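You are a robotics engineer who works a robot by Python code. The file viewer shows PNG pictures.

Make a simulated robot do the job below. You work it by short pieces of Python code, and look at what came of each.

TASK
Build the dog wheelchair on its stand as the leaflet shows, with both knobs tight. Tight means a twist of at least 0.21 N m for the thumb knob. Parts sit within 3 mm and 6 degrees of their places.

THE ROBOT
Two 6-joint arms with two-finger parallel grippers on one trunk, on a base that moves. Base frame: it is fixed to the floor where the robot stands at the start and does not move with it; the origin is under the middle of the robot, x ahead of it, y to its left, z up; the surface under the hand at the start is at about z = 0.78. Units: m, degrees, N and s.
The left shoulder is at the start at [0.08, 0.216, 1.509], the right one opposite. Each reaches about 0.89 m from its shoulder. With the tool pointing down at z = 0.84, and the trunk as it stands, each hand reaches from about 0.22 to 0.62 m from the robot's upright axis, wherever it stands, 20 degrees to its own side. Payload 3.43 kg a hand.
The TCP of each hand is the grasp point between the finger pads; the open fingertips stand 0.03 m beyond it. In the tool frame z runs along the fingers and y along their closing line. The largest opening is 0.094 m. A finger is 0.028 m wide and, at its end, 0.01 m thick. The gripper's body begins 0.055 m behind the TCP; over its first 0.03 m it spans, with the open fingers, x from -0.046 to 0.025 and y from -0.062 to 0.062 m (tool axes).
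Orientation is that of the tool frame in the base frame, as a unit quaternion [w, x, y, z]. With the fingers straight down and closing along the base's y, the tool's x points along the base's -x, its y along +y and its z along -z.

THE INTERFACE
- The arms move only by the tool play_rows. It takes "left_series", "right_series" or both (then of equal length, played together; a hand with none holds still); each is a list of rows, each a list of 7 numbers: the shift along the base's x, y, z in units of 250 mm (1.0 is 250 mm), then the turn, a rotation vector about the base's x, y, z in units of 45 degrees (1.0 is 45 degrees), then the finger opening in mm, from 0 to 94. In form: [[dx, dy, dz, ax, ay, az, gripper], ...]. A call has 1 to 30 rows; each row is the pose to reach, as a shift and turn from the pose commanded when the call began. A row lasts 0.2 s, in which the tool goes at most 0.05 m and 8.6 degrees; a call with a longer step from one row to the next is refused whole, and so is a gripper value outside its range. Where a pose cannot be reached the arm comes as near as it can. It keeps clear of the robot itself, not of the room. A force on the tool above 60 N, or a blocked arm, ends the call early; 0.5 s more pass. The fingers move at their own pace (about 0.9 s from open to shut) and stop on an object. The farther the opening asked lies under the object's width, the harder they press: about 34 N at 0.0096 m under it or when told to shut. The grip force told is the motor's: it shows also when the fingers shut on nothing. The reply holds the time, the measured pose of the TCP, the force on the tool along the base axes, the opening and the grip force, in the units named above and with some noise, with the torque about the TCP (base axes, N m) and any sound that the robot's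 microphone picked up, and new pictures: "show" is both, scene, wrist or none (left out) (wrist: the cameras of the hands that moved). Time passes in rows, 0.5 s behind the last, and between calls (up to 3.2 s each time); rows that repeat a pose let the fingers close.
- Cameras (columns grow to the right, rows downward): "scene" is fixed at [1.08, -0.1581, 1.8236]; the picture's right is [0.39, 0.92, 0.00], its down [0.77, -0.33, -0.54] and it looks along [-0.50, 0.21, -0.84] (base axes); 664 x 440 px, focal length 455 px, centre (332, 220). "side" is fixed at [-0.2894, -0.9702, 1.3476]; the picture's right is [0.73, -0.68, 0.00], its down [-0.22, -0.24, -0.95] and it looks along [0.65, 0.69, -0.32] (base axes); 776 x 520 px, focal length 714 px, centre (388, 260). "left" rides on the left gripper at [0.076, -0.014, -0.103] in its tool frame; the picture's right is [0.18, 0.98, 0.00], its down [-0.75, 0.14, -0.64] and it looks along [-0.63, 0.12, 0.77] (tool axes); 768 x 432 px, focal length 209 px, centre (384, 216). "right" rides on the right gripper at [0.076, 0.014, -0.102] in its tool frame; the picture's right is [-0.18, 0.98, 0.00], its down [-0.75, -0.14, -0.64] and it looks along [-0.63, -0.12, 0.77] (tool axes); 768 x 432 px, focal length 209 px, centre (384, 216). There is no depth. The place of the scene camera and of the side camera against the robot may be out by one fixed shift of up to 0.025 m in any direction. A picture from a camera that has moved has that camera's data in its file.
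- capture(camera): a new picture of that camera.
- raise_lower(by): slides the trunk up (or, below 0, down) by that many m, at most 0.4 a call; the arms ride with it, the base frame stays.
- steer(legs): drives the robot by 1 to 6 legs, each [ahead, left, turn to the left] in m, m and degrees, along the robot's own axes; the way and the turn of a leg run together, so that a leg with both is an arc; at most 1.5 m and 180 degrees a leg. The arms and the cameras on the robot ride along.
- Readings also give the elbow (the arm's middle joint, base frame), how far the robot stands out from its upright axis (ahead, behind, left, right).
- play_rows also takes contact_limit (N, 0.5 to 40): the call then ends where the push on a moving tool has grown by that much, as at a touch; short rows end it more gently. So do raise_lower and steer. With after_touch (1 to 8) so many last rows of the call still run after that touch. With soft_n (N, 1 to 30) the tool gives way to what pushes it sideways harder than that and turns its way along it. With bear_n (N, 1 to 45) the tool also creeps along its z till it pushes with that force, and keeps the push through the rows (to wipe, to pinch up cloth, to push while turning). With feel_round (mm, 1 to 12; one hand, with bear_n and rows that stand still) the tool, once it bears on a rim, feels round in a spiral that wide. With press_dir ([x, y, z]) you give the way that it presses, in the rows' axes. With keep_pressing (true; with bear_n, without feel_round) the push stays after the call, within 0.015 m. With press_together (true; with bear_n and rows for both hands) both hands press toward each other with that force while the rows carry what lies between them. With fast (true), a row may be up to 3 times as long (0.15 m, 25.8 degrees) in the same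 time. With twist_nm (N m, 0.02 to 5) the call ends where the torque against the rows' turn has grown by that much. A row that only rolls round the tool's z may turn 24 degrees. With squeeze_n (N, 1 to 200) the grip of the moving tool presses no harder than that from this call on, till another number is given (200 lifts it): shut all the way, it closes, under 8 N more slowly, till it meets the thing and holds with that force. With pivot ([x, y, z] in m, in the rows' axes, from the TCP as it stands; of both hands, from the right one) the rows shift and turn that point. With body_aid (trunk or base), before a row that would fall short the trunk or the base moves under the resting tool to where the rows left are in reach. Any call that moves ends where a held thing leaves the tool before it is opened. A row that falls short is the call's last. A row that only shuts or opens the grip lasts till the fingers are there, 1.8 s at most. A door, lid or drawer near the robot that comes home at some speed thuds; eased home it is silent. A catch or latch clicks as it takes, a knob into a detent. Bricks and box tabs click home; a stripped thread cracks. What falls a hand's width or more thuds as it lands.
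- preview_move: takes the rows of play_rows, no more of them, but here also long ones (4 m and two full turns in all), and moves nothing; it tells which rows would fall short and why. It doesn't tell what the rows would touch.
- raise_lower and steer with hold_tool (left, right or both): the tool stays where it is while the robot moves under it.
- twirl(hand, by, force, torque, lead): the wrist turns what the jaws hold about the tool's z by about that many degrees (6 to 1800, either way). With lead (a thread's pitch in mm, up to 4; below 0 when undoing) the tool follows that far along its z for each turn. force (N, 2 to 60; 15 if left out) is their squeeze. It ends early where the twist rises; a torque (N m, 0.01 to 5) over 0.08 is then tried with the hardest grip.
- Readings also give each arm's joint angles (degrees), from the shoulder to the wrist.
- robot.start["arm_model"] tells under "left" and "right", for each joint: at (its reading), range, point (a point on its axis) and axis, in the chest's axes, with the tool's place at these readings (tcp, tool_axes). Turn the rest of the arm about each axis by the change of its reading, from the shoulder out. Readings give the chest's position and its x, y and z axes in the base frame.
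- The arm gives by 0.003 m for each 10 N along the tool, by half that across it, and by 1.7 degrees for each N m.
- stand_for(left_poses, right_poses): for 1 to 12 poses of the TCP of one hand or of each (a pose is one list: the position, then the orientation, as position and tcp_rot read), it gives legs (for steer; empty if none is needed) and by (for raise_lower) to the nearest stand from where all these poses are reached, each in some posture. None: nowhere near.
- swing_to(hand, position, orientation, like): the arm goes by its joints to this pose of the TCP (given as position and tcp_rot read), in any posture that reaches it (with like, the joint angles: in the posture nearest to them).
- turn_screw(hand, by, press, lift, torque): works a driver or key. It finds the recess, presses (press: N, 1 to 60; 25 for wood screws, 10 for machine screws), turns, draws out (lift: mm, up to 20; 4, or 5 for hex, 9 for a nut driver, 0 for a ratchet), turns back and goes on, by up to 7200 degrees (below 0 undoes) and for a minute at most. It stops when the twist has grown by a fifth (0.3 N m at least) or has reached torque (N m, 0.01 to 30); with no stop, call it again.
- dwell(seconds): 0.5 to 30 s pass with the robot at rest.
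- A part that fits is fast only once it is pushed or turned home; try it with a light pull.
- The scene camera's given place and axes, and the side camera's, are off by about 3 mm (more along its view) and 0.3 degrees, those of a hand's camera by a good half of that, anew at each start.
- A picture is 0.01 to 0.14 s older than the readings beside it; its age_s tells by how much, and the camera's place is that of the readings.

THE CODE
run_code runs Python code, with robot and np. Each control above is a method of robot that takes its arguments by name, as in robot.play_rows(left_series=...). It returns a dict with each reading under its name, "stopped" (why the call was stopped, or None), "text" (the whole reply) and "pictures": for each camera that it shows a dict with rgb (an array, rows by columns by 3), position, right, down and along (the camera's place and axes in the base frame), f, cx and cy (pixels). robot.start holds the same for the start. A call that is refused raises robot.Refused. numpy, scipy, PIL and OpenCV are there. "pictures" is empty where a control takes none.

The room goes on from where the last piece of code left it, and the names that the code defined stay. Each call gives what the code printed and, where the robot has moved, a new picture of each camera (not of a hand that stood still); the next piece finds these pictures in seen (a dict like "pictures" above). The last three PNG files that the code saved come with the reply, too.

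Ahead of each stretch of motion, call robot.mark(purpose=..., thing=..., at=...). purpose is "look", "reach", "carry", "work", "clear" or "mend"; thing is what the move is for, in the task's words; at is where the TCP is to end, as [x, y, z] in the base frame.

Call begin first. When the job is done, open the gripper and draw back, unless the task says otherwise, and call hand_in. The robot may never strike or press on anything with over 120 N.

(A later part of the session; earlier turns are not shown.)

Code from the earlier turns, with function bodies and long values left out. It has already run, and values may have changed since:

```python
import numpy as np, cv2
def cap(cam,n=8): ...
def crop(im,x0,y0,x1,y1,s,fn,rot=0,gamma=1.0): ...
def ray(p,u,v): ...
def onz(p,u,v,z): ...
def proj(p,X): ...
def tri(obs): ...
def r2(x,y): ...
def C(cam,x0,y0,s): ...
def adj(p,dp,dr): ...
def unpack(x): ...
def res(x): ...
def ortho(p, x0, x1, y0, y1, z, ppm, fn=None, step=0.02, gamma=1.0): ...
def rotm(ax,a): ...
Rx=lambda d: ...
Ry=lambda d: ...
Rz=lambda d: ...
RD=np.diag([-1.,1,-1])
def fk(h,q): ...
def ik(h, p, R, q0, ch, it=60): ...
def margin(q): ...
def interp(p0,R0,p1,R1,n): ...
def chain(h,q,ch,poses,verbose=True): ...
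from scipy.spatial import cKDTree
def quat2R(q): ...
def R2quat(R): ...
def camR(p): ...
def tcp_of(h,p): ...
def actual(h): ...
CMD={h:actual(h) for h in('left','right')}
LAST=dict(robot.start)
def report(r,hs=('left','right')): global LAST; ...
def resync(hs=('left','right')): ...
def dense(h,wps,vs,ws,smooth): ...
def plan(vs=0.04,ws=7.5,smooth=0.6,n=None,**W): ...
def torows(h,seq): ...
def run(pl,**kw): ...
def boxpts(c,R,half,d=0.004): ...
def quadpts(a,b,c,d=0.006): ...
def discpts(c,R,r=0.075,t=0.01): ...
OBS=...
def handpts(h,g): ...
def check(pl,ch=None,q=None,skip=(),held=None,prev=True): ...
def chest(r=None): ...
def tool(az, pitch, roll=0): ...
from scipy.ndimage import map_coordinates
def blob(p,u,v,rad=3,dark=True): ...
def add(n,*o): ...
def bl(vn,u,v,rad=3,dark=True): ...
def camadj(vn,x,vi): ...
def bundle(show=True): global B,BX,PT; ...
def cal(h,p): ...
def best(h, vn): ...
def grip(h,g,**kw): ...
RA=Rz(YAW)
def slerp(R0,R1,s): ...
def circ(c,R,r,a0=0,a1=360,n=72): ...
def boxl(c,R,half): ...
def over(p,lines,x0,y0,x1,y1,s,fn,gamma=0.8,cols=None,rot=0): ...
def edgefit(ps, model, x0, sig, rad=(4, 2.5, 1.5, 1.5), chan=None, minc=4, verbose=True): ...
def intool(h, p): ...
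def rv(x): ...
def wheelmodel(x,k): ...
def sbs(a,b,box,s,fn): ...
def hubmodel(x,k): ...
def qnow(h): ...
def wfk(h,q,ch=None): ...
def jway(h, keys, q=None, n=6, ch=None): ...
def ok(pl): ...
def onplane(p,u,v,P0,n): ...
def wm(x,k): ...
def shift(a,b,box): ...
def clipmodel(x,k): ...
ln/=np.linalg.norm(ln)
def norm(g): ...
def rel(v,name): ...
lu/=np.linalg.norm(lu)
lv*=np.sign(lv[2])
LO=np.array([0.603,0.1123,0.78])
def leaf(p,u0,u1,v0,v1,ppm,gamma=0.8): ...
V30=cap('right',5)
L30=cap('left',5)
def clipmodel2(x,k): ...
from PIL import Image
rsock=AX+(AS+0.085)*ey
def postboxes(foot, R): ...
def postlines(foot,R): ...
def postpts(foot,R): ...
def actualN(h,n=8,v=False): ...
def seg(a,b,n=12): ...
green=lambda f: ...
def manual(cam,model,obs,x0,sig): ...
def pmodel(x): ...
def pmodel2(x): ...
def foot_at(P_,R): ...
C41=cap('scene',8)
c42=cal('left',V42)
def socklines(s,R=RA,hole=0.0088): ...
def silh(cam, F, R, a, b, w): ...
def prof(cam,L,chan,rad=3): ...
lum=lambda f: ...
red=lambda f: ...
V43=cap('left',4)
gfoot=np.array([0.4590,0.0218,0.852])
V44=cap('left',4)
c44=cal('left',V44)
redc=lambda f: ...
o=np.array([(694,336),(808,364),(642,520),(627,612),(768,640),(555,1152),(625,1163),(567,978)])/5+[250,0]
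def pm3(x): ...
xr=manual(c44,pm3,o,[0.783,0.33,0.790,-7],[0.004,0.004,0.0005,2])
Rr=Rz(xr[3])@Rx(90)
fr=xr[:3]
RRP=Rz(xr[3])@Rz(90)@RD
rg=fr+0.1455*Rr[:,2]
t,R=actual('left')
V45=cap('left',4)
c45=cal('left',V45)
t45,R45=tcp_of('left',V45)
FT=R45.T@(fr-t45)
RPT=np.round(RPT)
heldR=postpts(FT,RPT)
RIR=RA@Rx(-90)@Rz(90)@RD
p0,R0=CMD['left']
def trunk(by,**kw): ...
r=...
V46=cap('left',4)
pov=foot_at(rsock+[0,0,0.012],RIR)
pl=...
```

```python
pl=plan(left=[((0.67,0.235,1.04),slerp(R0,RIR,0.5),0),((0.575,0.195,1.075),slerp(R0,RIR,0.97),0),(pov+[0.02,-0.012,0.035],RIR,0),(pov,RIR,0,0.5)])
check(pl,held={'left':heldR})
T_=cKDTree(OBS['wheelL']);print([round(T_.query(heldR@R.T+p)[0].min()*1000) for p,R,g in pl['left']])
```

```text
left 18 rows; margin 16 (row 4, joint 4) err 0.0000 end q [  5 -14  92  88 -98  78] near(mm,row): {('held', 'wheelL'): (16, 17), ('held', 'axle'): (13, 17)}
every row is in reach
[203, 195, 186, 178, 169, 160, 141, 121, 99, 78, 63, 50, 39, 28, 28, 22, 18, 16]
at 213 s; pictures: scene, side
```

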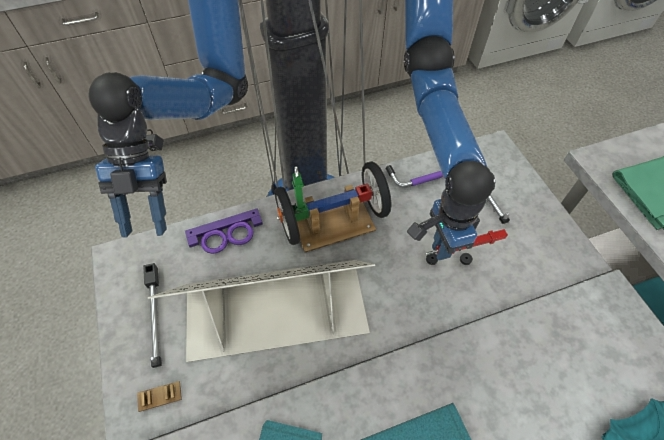

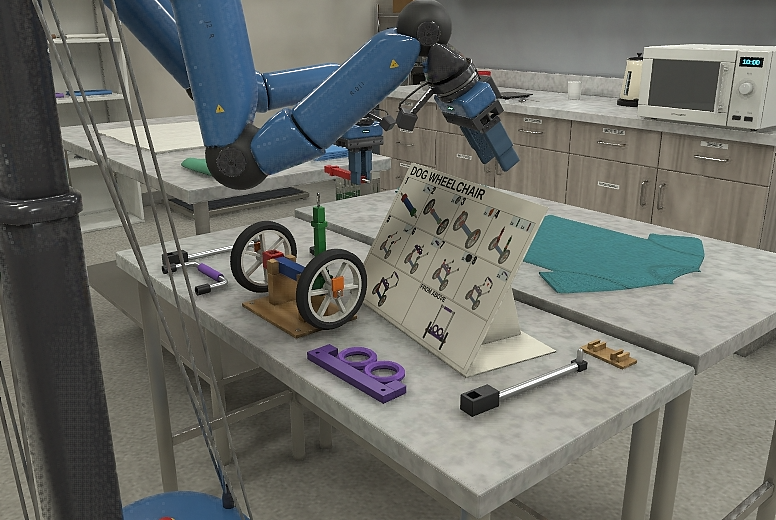

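```python
S46=cap('side',8);C46=cap('scene',8)
print('axle shift',shift(C41,C46,(350,182,375,202)))
robot.mark(purpose='carry',thing='red post',at=[float(v) for v in foot_at([rsock[0],rsock[1],0.852],RIR)])
r=run(pl)
V47=cap('left',6);S47=cap('side',8);C47=cap('scene',8)
t47,R47=tcp_of('left',V47);c47=cal('left',V47)
Rw=R47@RPT;Fw=t47+R47@FT;print('foot',Fw,'sock',rsock,'axis',Rw[:,2])
cs=cal('scene',C47);ss=cal('side',S47)
Lp=postlines(Fw,Rw);Ls=socklines(rsock)
cols=[(0,255,255)]*len(Lp)+[(255,255,0)]*2
over(ss,Lp+Ls,235,160,315,280,9,'s.png',cols=cols)
over(cs,Lp+Ls,330,135,410,215,12,'c.png',cols=cols)
for nm,cam in(('scene',cs),('side',ss)):
    for a,b,w in[(0.002,0.026,0.0079),(0.04,0.065,0.0079),(0.065,0.09,0.0079),(0.095,0.118,0.0079)]:
        print(nm,a,b,[(prof(cam,e,redc),prof(cam,e,lambda f:f[...,1])) for e in silh(cam,Fw,Rw,a,b,w)])
sbs(S46,S47,(245,215,300,280),12,'g.png')
```

```text
axle shift [0. 0.]
stopped: None | t 217.0 | base [0.1474, 0.1821, 0.1] chest z 1.5026
 left: at [0.4708 0.2145 1.0428] cmd-act mm [-0.7 -0.5 -2.3] deg [-0.1 -0.   0.2] F [0.1, 0.6, -0.8] T [0.01, -0.02, 0.03] w 0.0148 gf 33.9 q [  5 -14   0  92  88 -99  78]
  > left joints allow a turn about the tool's z of: [250.0, -90.0]
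foot [0.4694 0.1927 0.8963] sock [0.4689 0.192  0.882 ] axis [ 0.0006 -0.0014  1.    ]
scene 0.002 0.026 [((1.49, 24), (1.31, 63)), ((0.8, 29), (0.7, 38))]
scene 0.04 0.065 [((1.11, 25), (0.44, 79)), ((1.0, 32), (0.75, 30))]
scene 0.065 0.09 [((1.41, 28), (1.11, 66)), ((1.11, 36), (1.26, 20))]
scene 0.095 0.118 [((1.19, 24), (0.71, 54)), ((0.79, 29), (0.52, 52))]
side 0.002 0.026 [((-0.3, 16), (-0.56, 168)), ((-1.0, 31), (-0.91, 95))]
side 0.04 0.065 [((-0.68, 22), (-0.52, 86)), ((-0.92, 35), (-0.93, 68))]
side 0.065 0.09 [((-0.5, 19), (-0.39, 68)), ((-0.99, 37), (-1.11, 75))]
side 0.095 0.118 [((-0.51, 20), (-0.58, 38)), ((-0.81, 37), (-1.31, 24))]
at 217 s; pictures: scene, left, side, s.png, c.png, g.png
```

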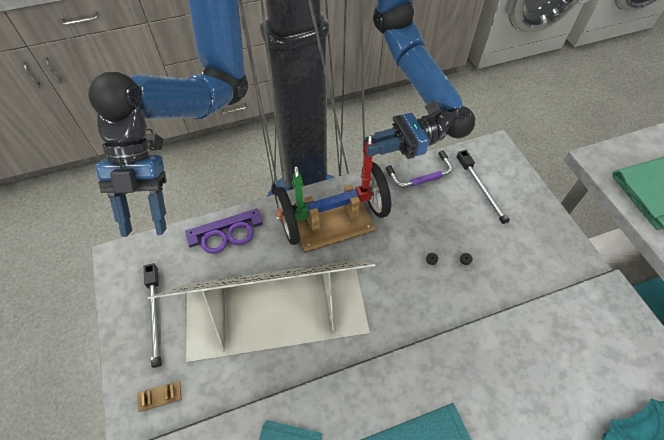

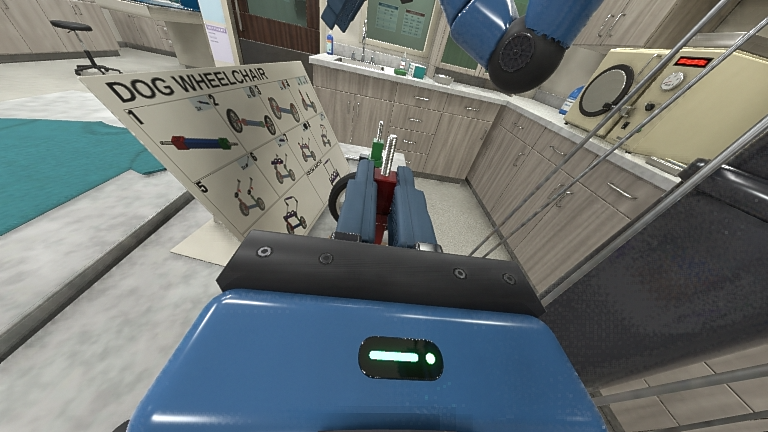

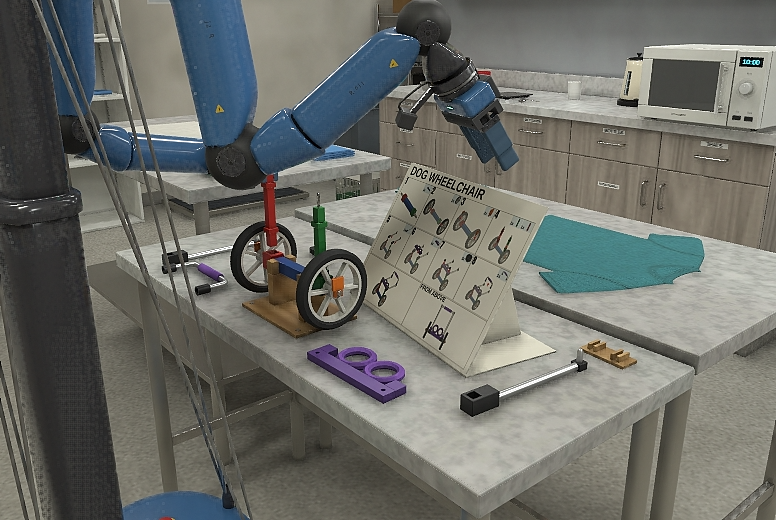

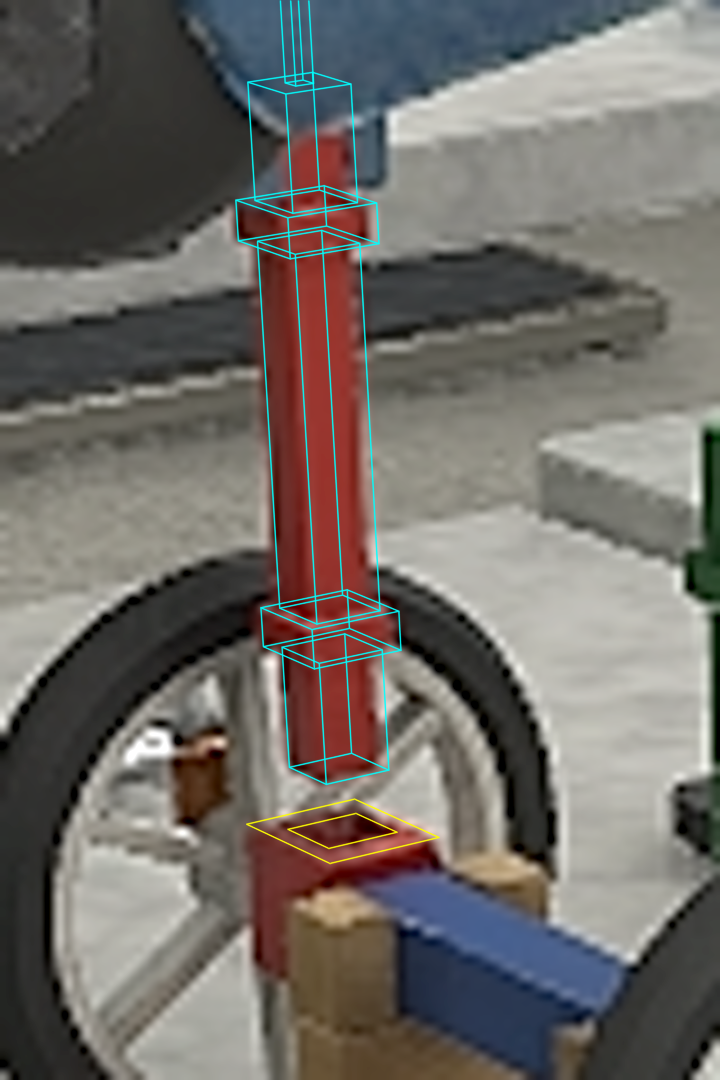

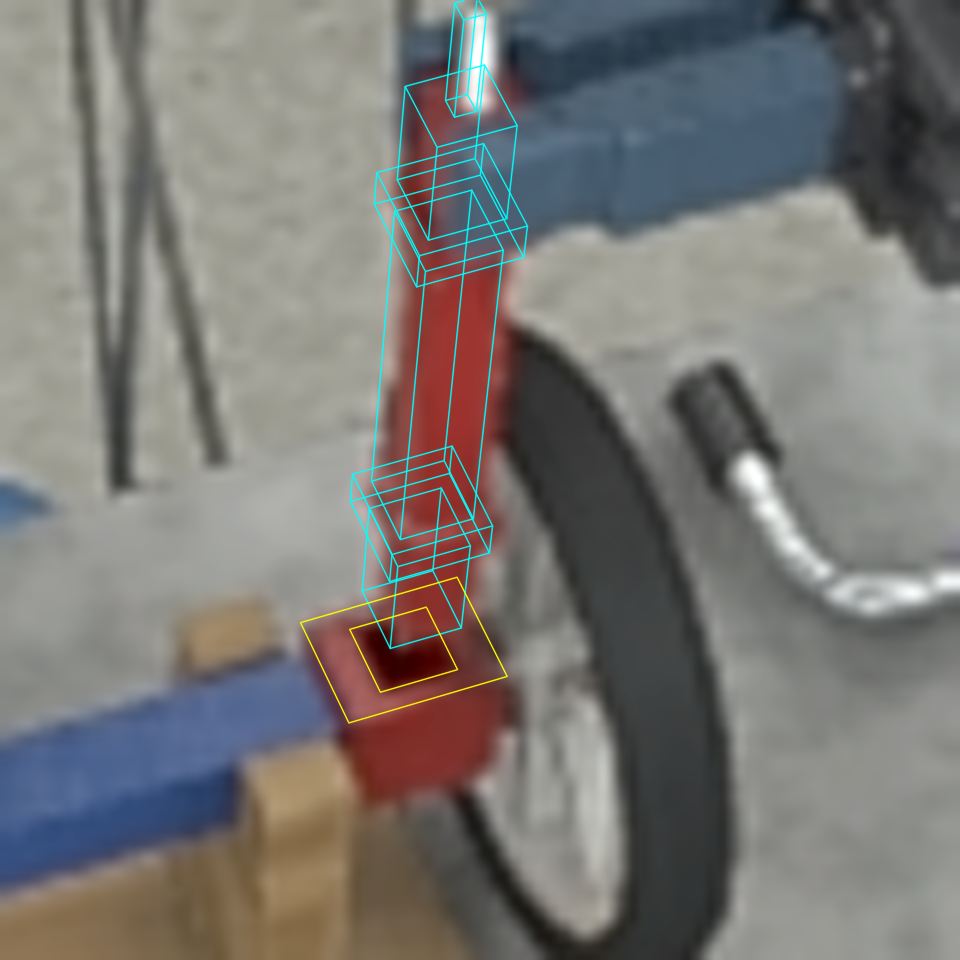

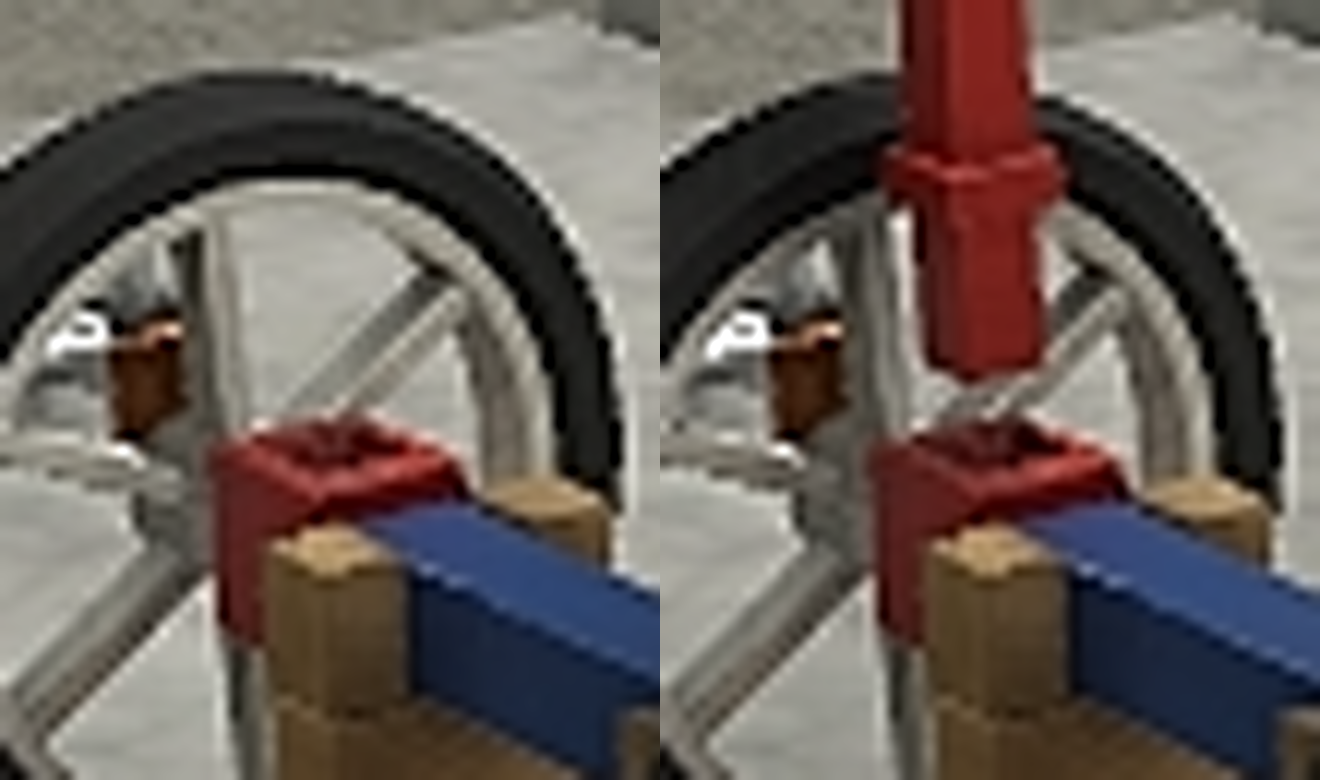

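```python
def solve_xy(P_,cams,du):
    J=np.array([[(proj(c,P_+d*0.001)-proj(c,P_))[0] for d in np.eye(3)[:2]] for c in cams]);return np.linalg.lstsq(J,np.array(du),rcond=None)[0]
print('post offset mm',solve_xy(Fw,[cs,ss],[1.0,-0.7]))
s46=cal('side',S46);c46=cal('scene',C46)
eL=seg(rsock+RA@[-0.014,0.018,-0.003],rsock+RA@[-0.014,0.018,-0.025]);eR=seg(rsock+RA@[0.014,-0.018,-0.001],rsock+RA@[0.014,-0.018,-0.006])
print('side sock',prof(s46,eL,redc),prof(s46,eR,redc),prof(s46,eL,lum),prof(s46,eR,lum))
# green post as a reference, seen by the same cameras
for nm,cam in(('scene',cs),('side',ss)):
    for a,b,w in[(0.04,0.065,0.0079),(0.085,0.118,0.0079),(0.131,0.153,0.0079)]:
        print(nm,a,b,[(prof(cam,e,green),prof(cam,e,red)) for e in silh(cam,gfoot,RA,a,b,w)])
over(c47,postlines(gfoot,RA)+Lp,350,105,420,200,11,'g.png')
```

```text
post offset mm [0.164  2.7076]
side sock (-0.11, 18) (-1.55, 17) (-0.07, 46) (-0.11, 122)
scene 0.04 0.065 [((1.5, 16), (1.1, 31)), ((0.42, 9), (2.15, 9))]
scene 0.085 0.118 [((0.51, 17), (0.94, 19)), ((0.19, 19), (0.2, 39))]
scene 0.131 0.153 [((0.58, 14), (2.82, 35)), ((1.19, 18), (1.1, 29))]
side 0.04 0.065 [((2.11, 0), (-2.69, 10)), ((-0.35, 1), (-1.25, 32))]
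side 0.085 0.118 [((0.32, 8), (0.07, 196)), ((-0.68, 16), (-0.41, 137))]
side 0.131 0.153 [((0.13, 7), (0.02, 163)), ((-0.41, 16), (-0.41, 165))]
at 217 s; pictures: g.png
```

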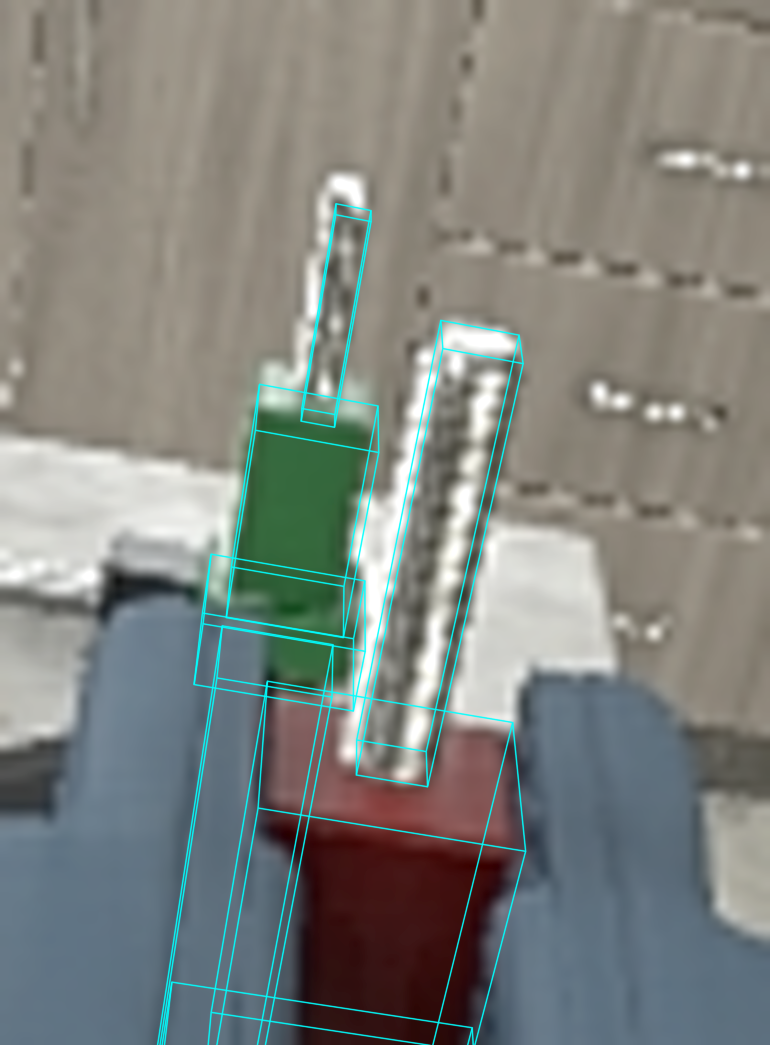

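```python
p0,R0=CMD['left'];d=np.array([-0.0004,-0.0029,0])
robot.mark(purpose='carry',thing='red post',at=[float(v) for v in p0+d+[0,0,-0.0445]])
pl=plan(left=[(p0+d+[0,0,-0.007],R0,0),(p0+d+[0,0,-0.0445],R0,0)],vs=0.004,smooth=0.3)
r=run(pl,contact_limit=8)
t,R=actual('left');print('foot',t+R@FT)
V48=cap('left',4);S48=cap('side',6);C48=cap('scene',6)
sbs(S47,S48,(240,170,330,280),8,'c.png');sbs(V47,V48,(340,110,430,260),7,'g.png')
```

```text
stopped: stopped in row 13 (left hand): the force on the tool changed by as much as was asked; the commanded pose now lies on the row's line, as far along as the tool got | t 220.3 | base [0.1474, 0.1821, 0.1] chest z 1.5025
 left: at [0.471  0.2121 1.0008] cmd-act mm [-1.2 -0.9 -4.8] deg [ 0.  -0.1  0.4] F [-1.1, -0.3, 0.0] T [-0.08, 0.09, -0.08] w 0.0148 gf 33.5 q [  5 -11   0  82  87 -98  71]
  > left joints allow a turn about the tool's z of: [240.0, -100.0]
  > heard: snap
  > stopped in row 13 (left hand): the force on the tool changed by as much as was asked; the commanded pose now lies on the row's line, as far along as the tool got
foot [0.4692 0.19   0.8543]
at 220 s; pictures: scene, left, side, c.png, g.png
```

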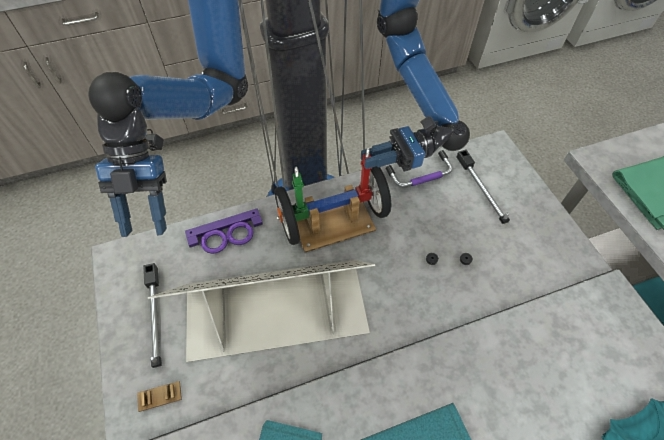

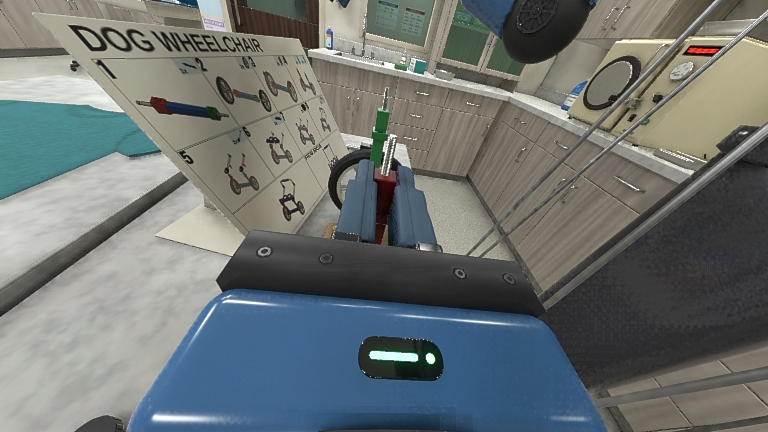

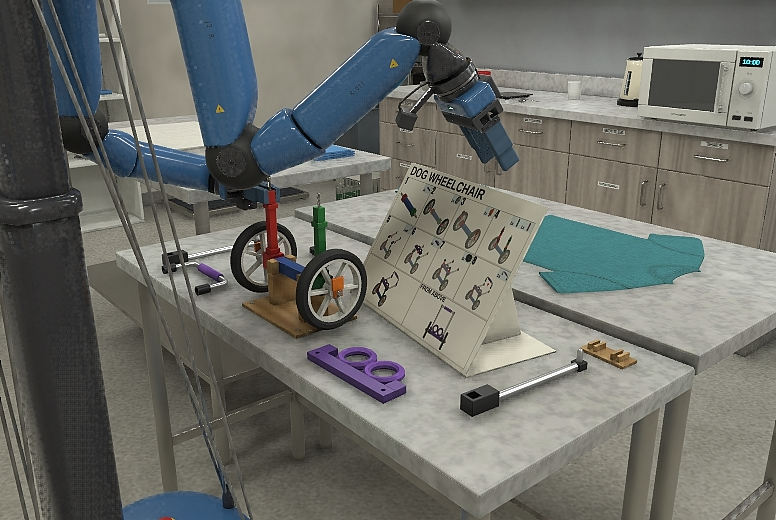

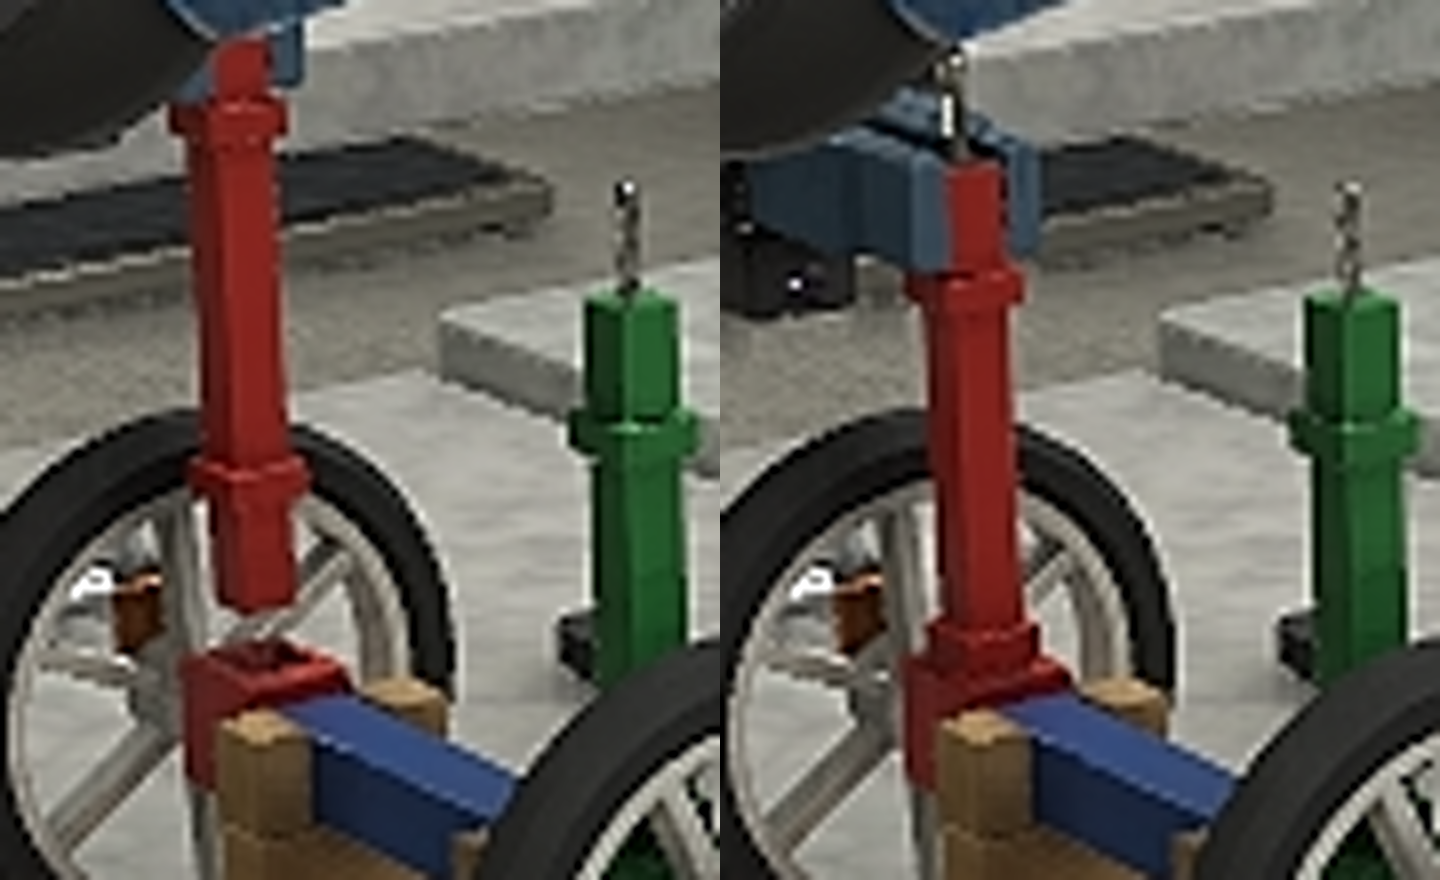

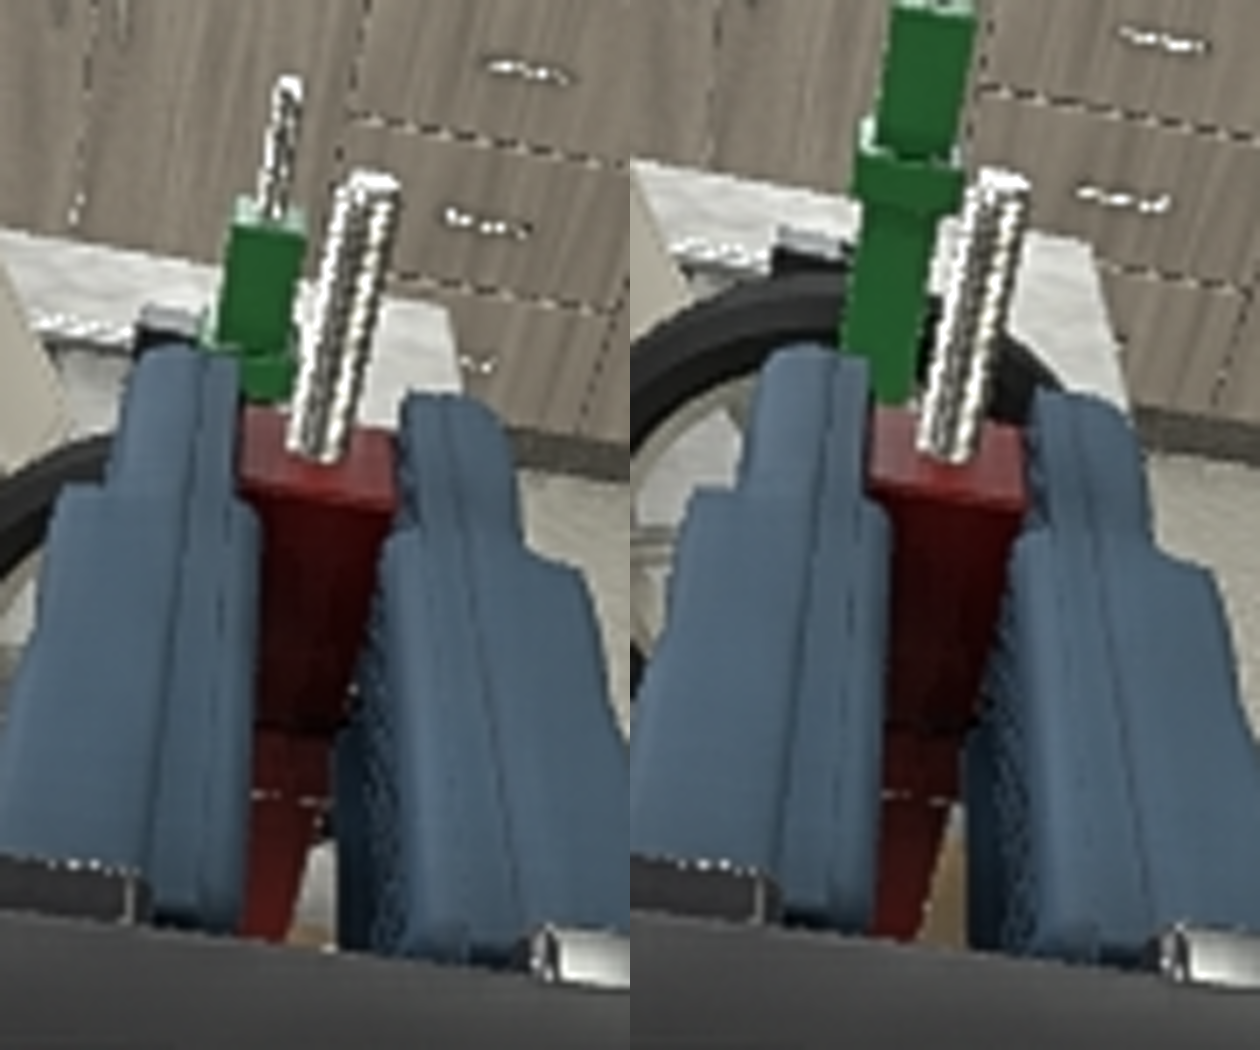

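```python
c43=cal('left',V43);c48=cal('left',V48)
VR=cap('right',6);cR=cal('right',VR)
Image.fromarray(leaf(c42,-0.01,0.43,-0.01,0.20,3500)).save('l1.png')
Image.fromarray(leaf(c43,-0.01,0.43,-0.01,0.20,3500)).save('l2.png')
Image.fromarray(leaf(cal('side',S48),-0.01,0.43,-0.01,0.31,3000)).save('l3.png')
```

```text
at 220 s; pictures: l1.png, l2.png, l3.png
```

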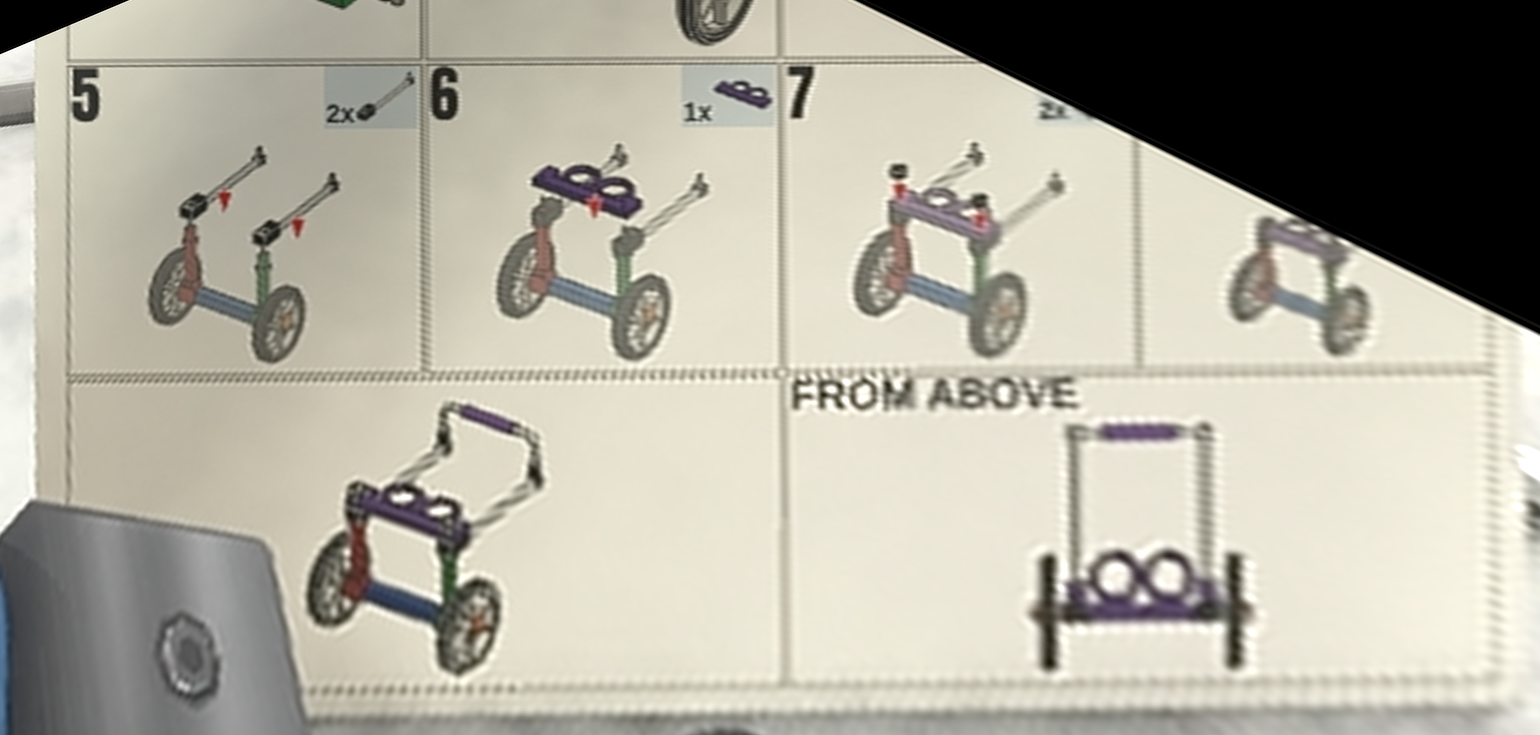

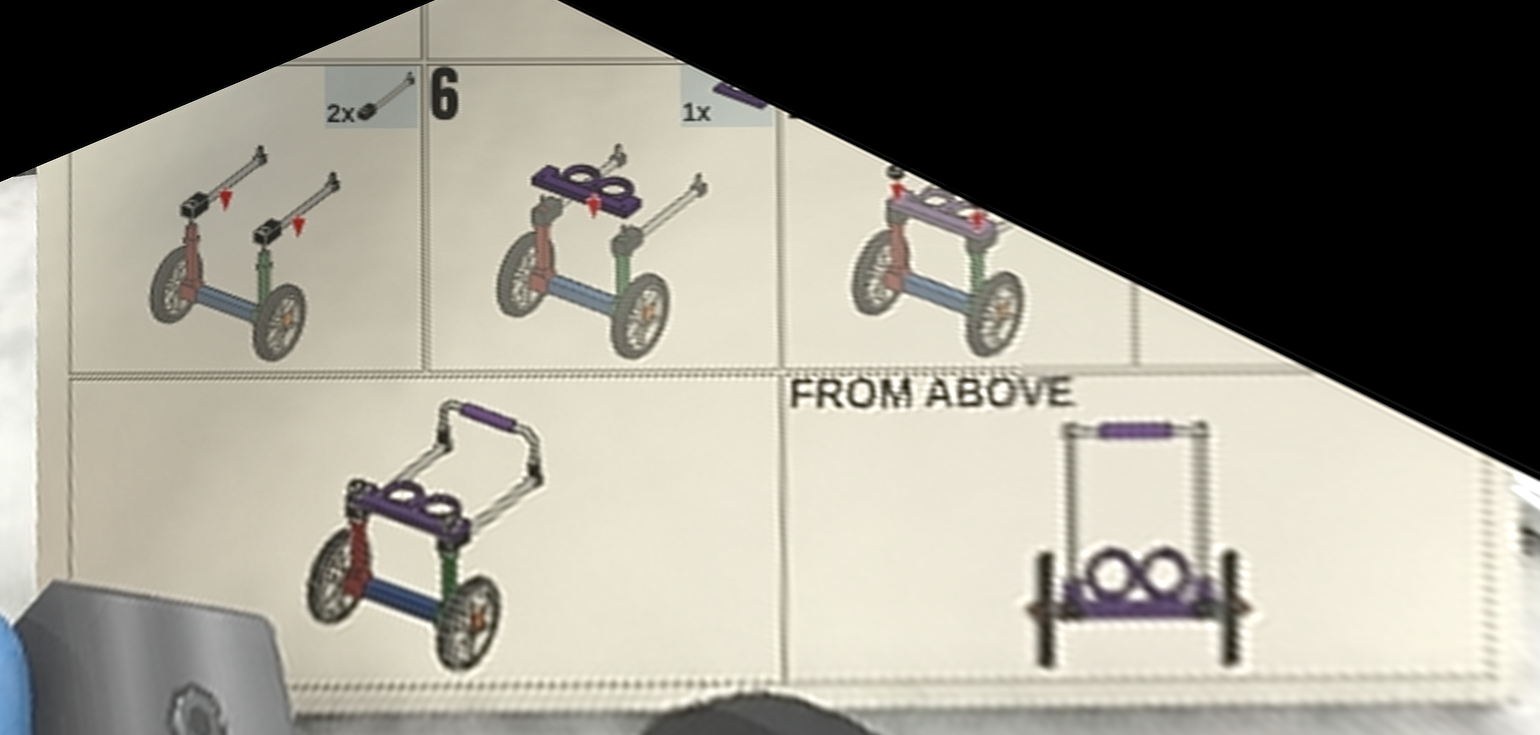

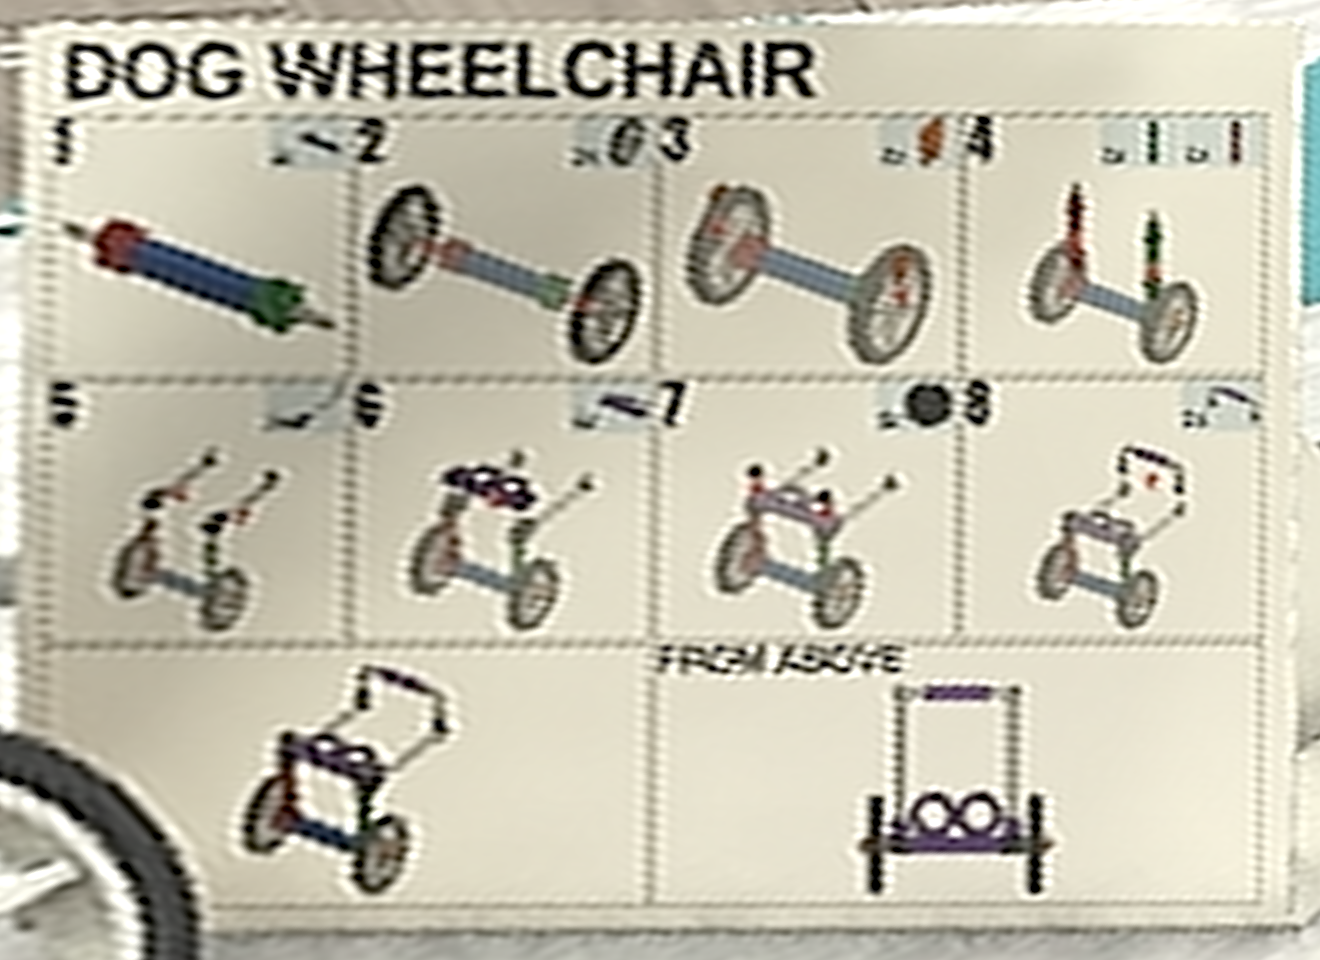

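```python
LV={'42':c42,'43':c43,'47':c47,'48':c48,'R':cR,'side':cal('side',S48)}
if 'V30' in globals():
    try: print('V30',V30['position'],'L30',L30['position'] if isinstance(L30,dict) else type(L30))
    except Exception as e: print(e)
def rect(p,O,U,Vv,u0,u1,v0,v1,ppm):
    uu=u0+(np.arange(int((u1-u0)*ppm))+.5)/ppm;vv=v1-(np.arange(int((v1-v0)*ppm))+.5)/ppm
    Xg=O+uu[None,:,None]*U+vv[:,None,None]*Vv;uv=proj(p,Xg)
    g=map_coordinates(p['f32'].mean(2),[uv[...,1]-.5,uv[...,0]-.5],order=1,cval=np.nan);return g
from scipy.ndimage import gaussian_filter
def ncc(a,b):
    if np.isnan(a).any() or np.isnan(b).any(): return np.nan
    a=gaussian_filter(a,2)-gaussian_filter(a,10);b=gaussian_filter(b,2)-gaussian_filter(b,10);return (a*b).sum()/np.sqrt((a*a).sum()*(b*b).sum())
cells={'1':(0.02,0.10,0.20,0.26),'2':(0.12,0.205,0.195,0.26),'3':(0.22,0.305,0.195,0.26),'4':(0.32,0.40,0.195,0.26),'5':(0.025,0.10,0.10,0.165),'6':(0.125,0.20,0.10,0.165),'7':(0.225,0.30,0.10,0.165),'title':(0.02,0.2,0.268,0.298),'title2':(0.15,0.27,0.268,0.298)}
ds=np.arange(-0.012,0.0121,0.0005)
for cn,cbox in cells.items():
    out=[]
    for a,b in[('48','side'),('47','side'),('42','side'),('R','side'),('48','R'),('42','48')]:
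        sc_=np.array([ncc(rect(LV[a],LO+d*ln,lu,lv,*cbox,1000),rect(LV[b],LO+d*ln,lu,lv,*cbox,1000)) for d in ds])
        if np.isnan(sc_).all(): continue
        i=np.nanargmax(sc_)
        if sc_[i]>0.55: out.append(f'{a}-{b}: {ds[i]*1000:.1f} ({sc_[i]:.2f})')
    print(cn,out)
over(cal('scene',C48),[np.array([LO,LO+0.423*lu,LO+0.423*lu+0.302*lv,LO+0.302*lv,LO])],140,245,390,310,6,'c.png')
```

```text
V30 [ 0.4365 -0.1368  0.9882] L30 [0.3448 0.1199 0.9623]
1 ['48-side: -3.0 (0.99)', '47-side: -3.0 (0.99)']
2 ['48-side: -2.5 (0.99)', '47-side: -2.0 (0.98)']
3 ['48-side: -2.0 (0.98)', '47-side: -1.5 (0.97)']
4 ['48-side: -1.5 (0.96)', '47-side: -1.0 (0.95)', 'R-side: -0.5 (0.97)', '48-R: -2.0 (0.93)']
5 ['48-side: -4.0 (0.98)', '47-side: -4.0 (0.97)', '42-side: -3.5 (0.94)', '42-48: -6.0 (0.95)']
6 ['48-side: -3.5 (0.98)', '47-side: -3.5 (0.97)', '42-side: -3.0 (0.96)', '42-48: -5.0 (0.96)']
7 ['48-side: -3.0 (0.98)', '47-side: -2.5 (0.95)', '42-side: -2.5 (0.95)', '42-48: -4.5 (0.96)']
title ['48-side: -2.0 (0.95)', '47-side: -2.0 (0.94)']
title2 ['48-side: -1.5 (0.97)', '47-side: -1.0 (0.96)', 'R-side: 0.0 (0.91)', '48-R: -2.0 (0.82)']
at 220 s; pictures: c.png
```

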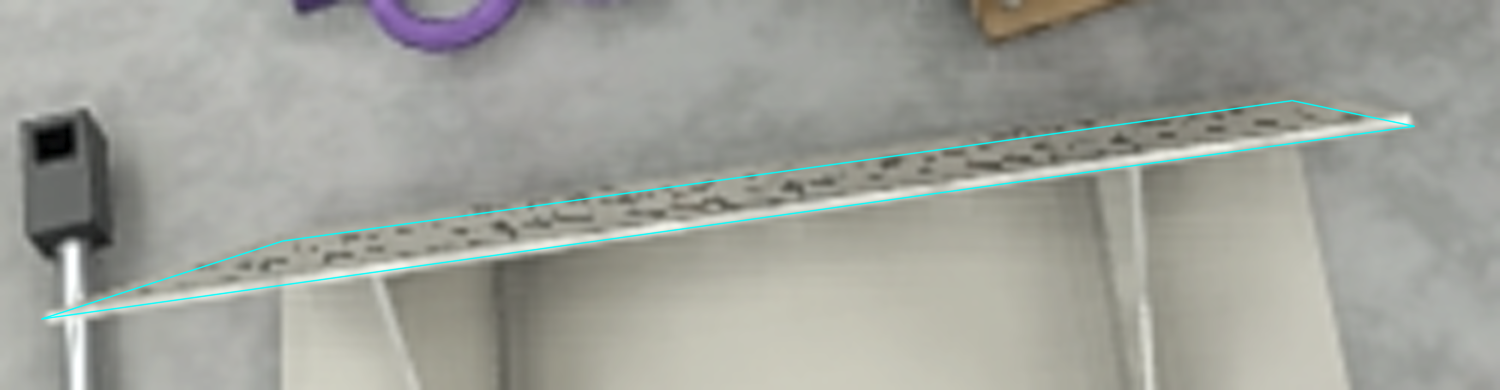

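```python
LO=LO-0.0025*ln
for h in('left','right'):
    t,R,P_,Ax=fk(h,np.zeros(6));print(h,t,'\n',P_,'\n',Ax,'\n',R)
```

```text
left [ 0.0797  0.2156 -0.8848] 
 [[ 0.0796  0.2156  0.1021]
 [ 0.0796  0.2156  0.0002]
 [ 0.1167  0.2156 -0.3622]
 [ 0.0797  0.2156 -0.4638]
 [ 0.0797  0.2156 -0.6798]
 [ 0.0797  0.2156 -0.7498]] 
 [[-0.0003  0.      1.    ]
 [ 0.     -1.     -0.0001]
 [ 0.     -1.     -0.0001]
 [-0.0001 -0.0001  1.    ]
 [ 0.     -1.     -0.0001]
 [-0.0002 -0.0001  1.    ]] 
 [[-1.     -0.      0.    ]
 [-0.      1.      0.0001]
 [-0.      0.0001 -1.    ]]
right [ 0.0799 -0.2157 -0.8847] 
 [[ 0.0796 -0.2157  0.1021]
 [ 0.0796 -0.2157  0.0002]
 [ 0.1167 -0.2157 -0.3622]
 [ 0.0797 -0.2157 -0.4638]
 [ 0.0798 -0.2157 -0.6797]
 [ 0.0798 -0.2157 -0.7497]] 
 [[ 0.0003  0.     -1.    ]
 [ 0.0001 -1.     -0.    ]
 [ 0.0001 -1.     -0.    ]
 [ 0.0003  0.     -1.    ]
 [ 0.0001 -1.     -0.    ]
 [ 0.0003 -0.     -1.    ]] 
 [[-1. -0.  0.]
 [-0.  1. -0.]
 [ 0.  0. -1.]]
at 220 s; pictures: none, as the robot has not moved
```

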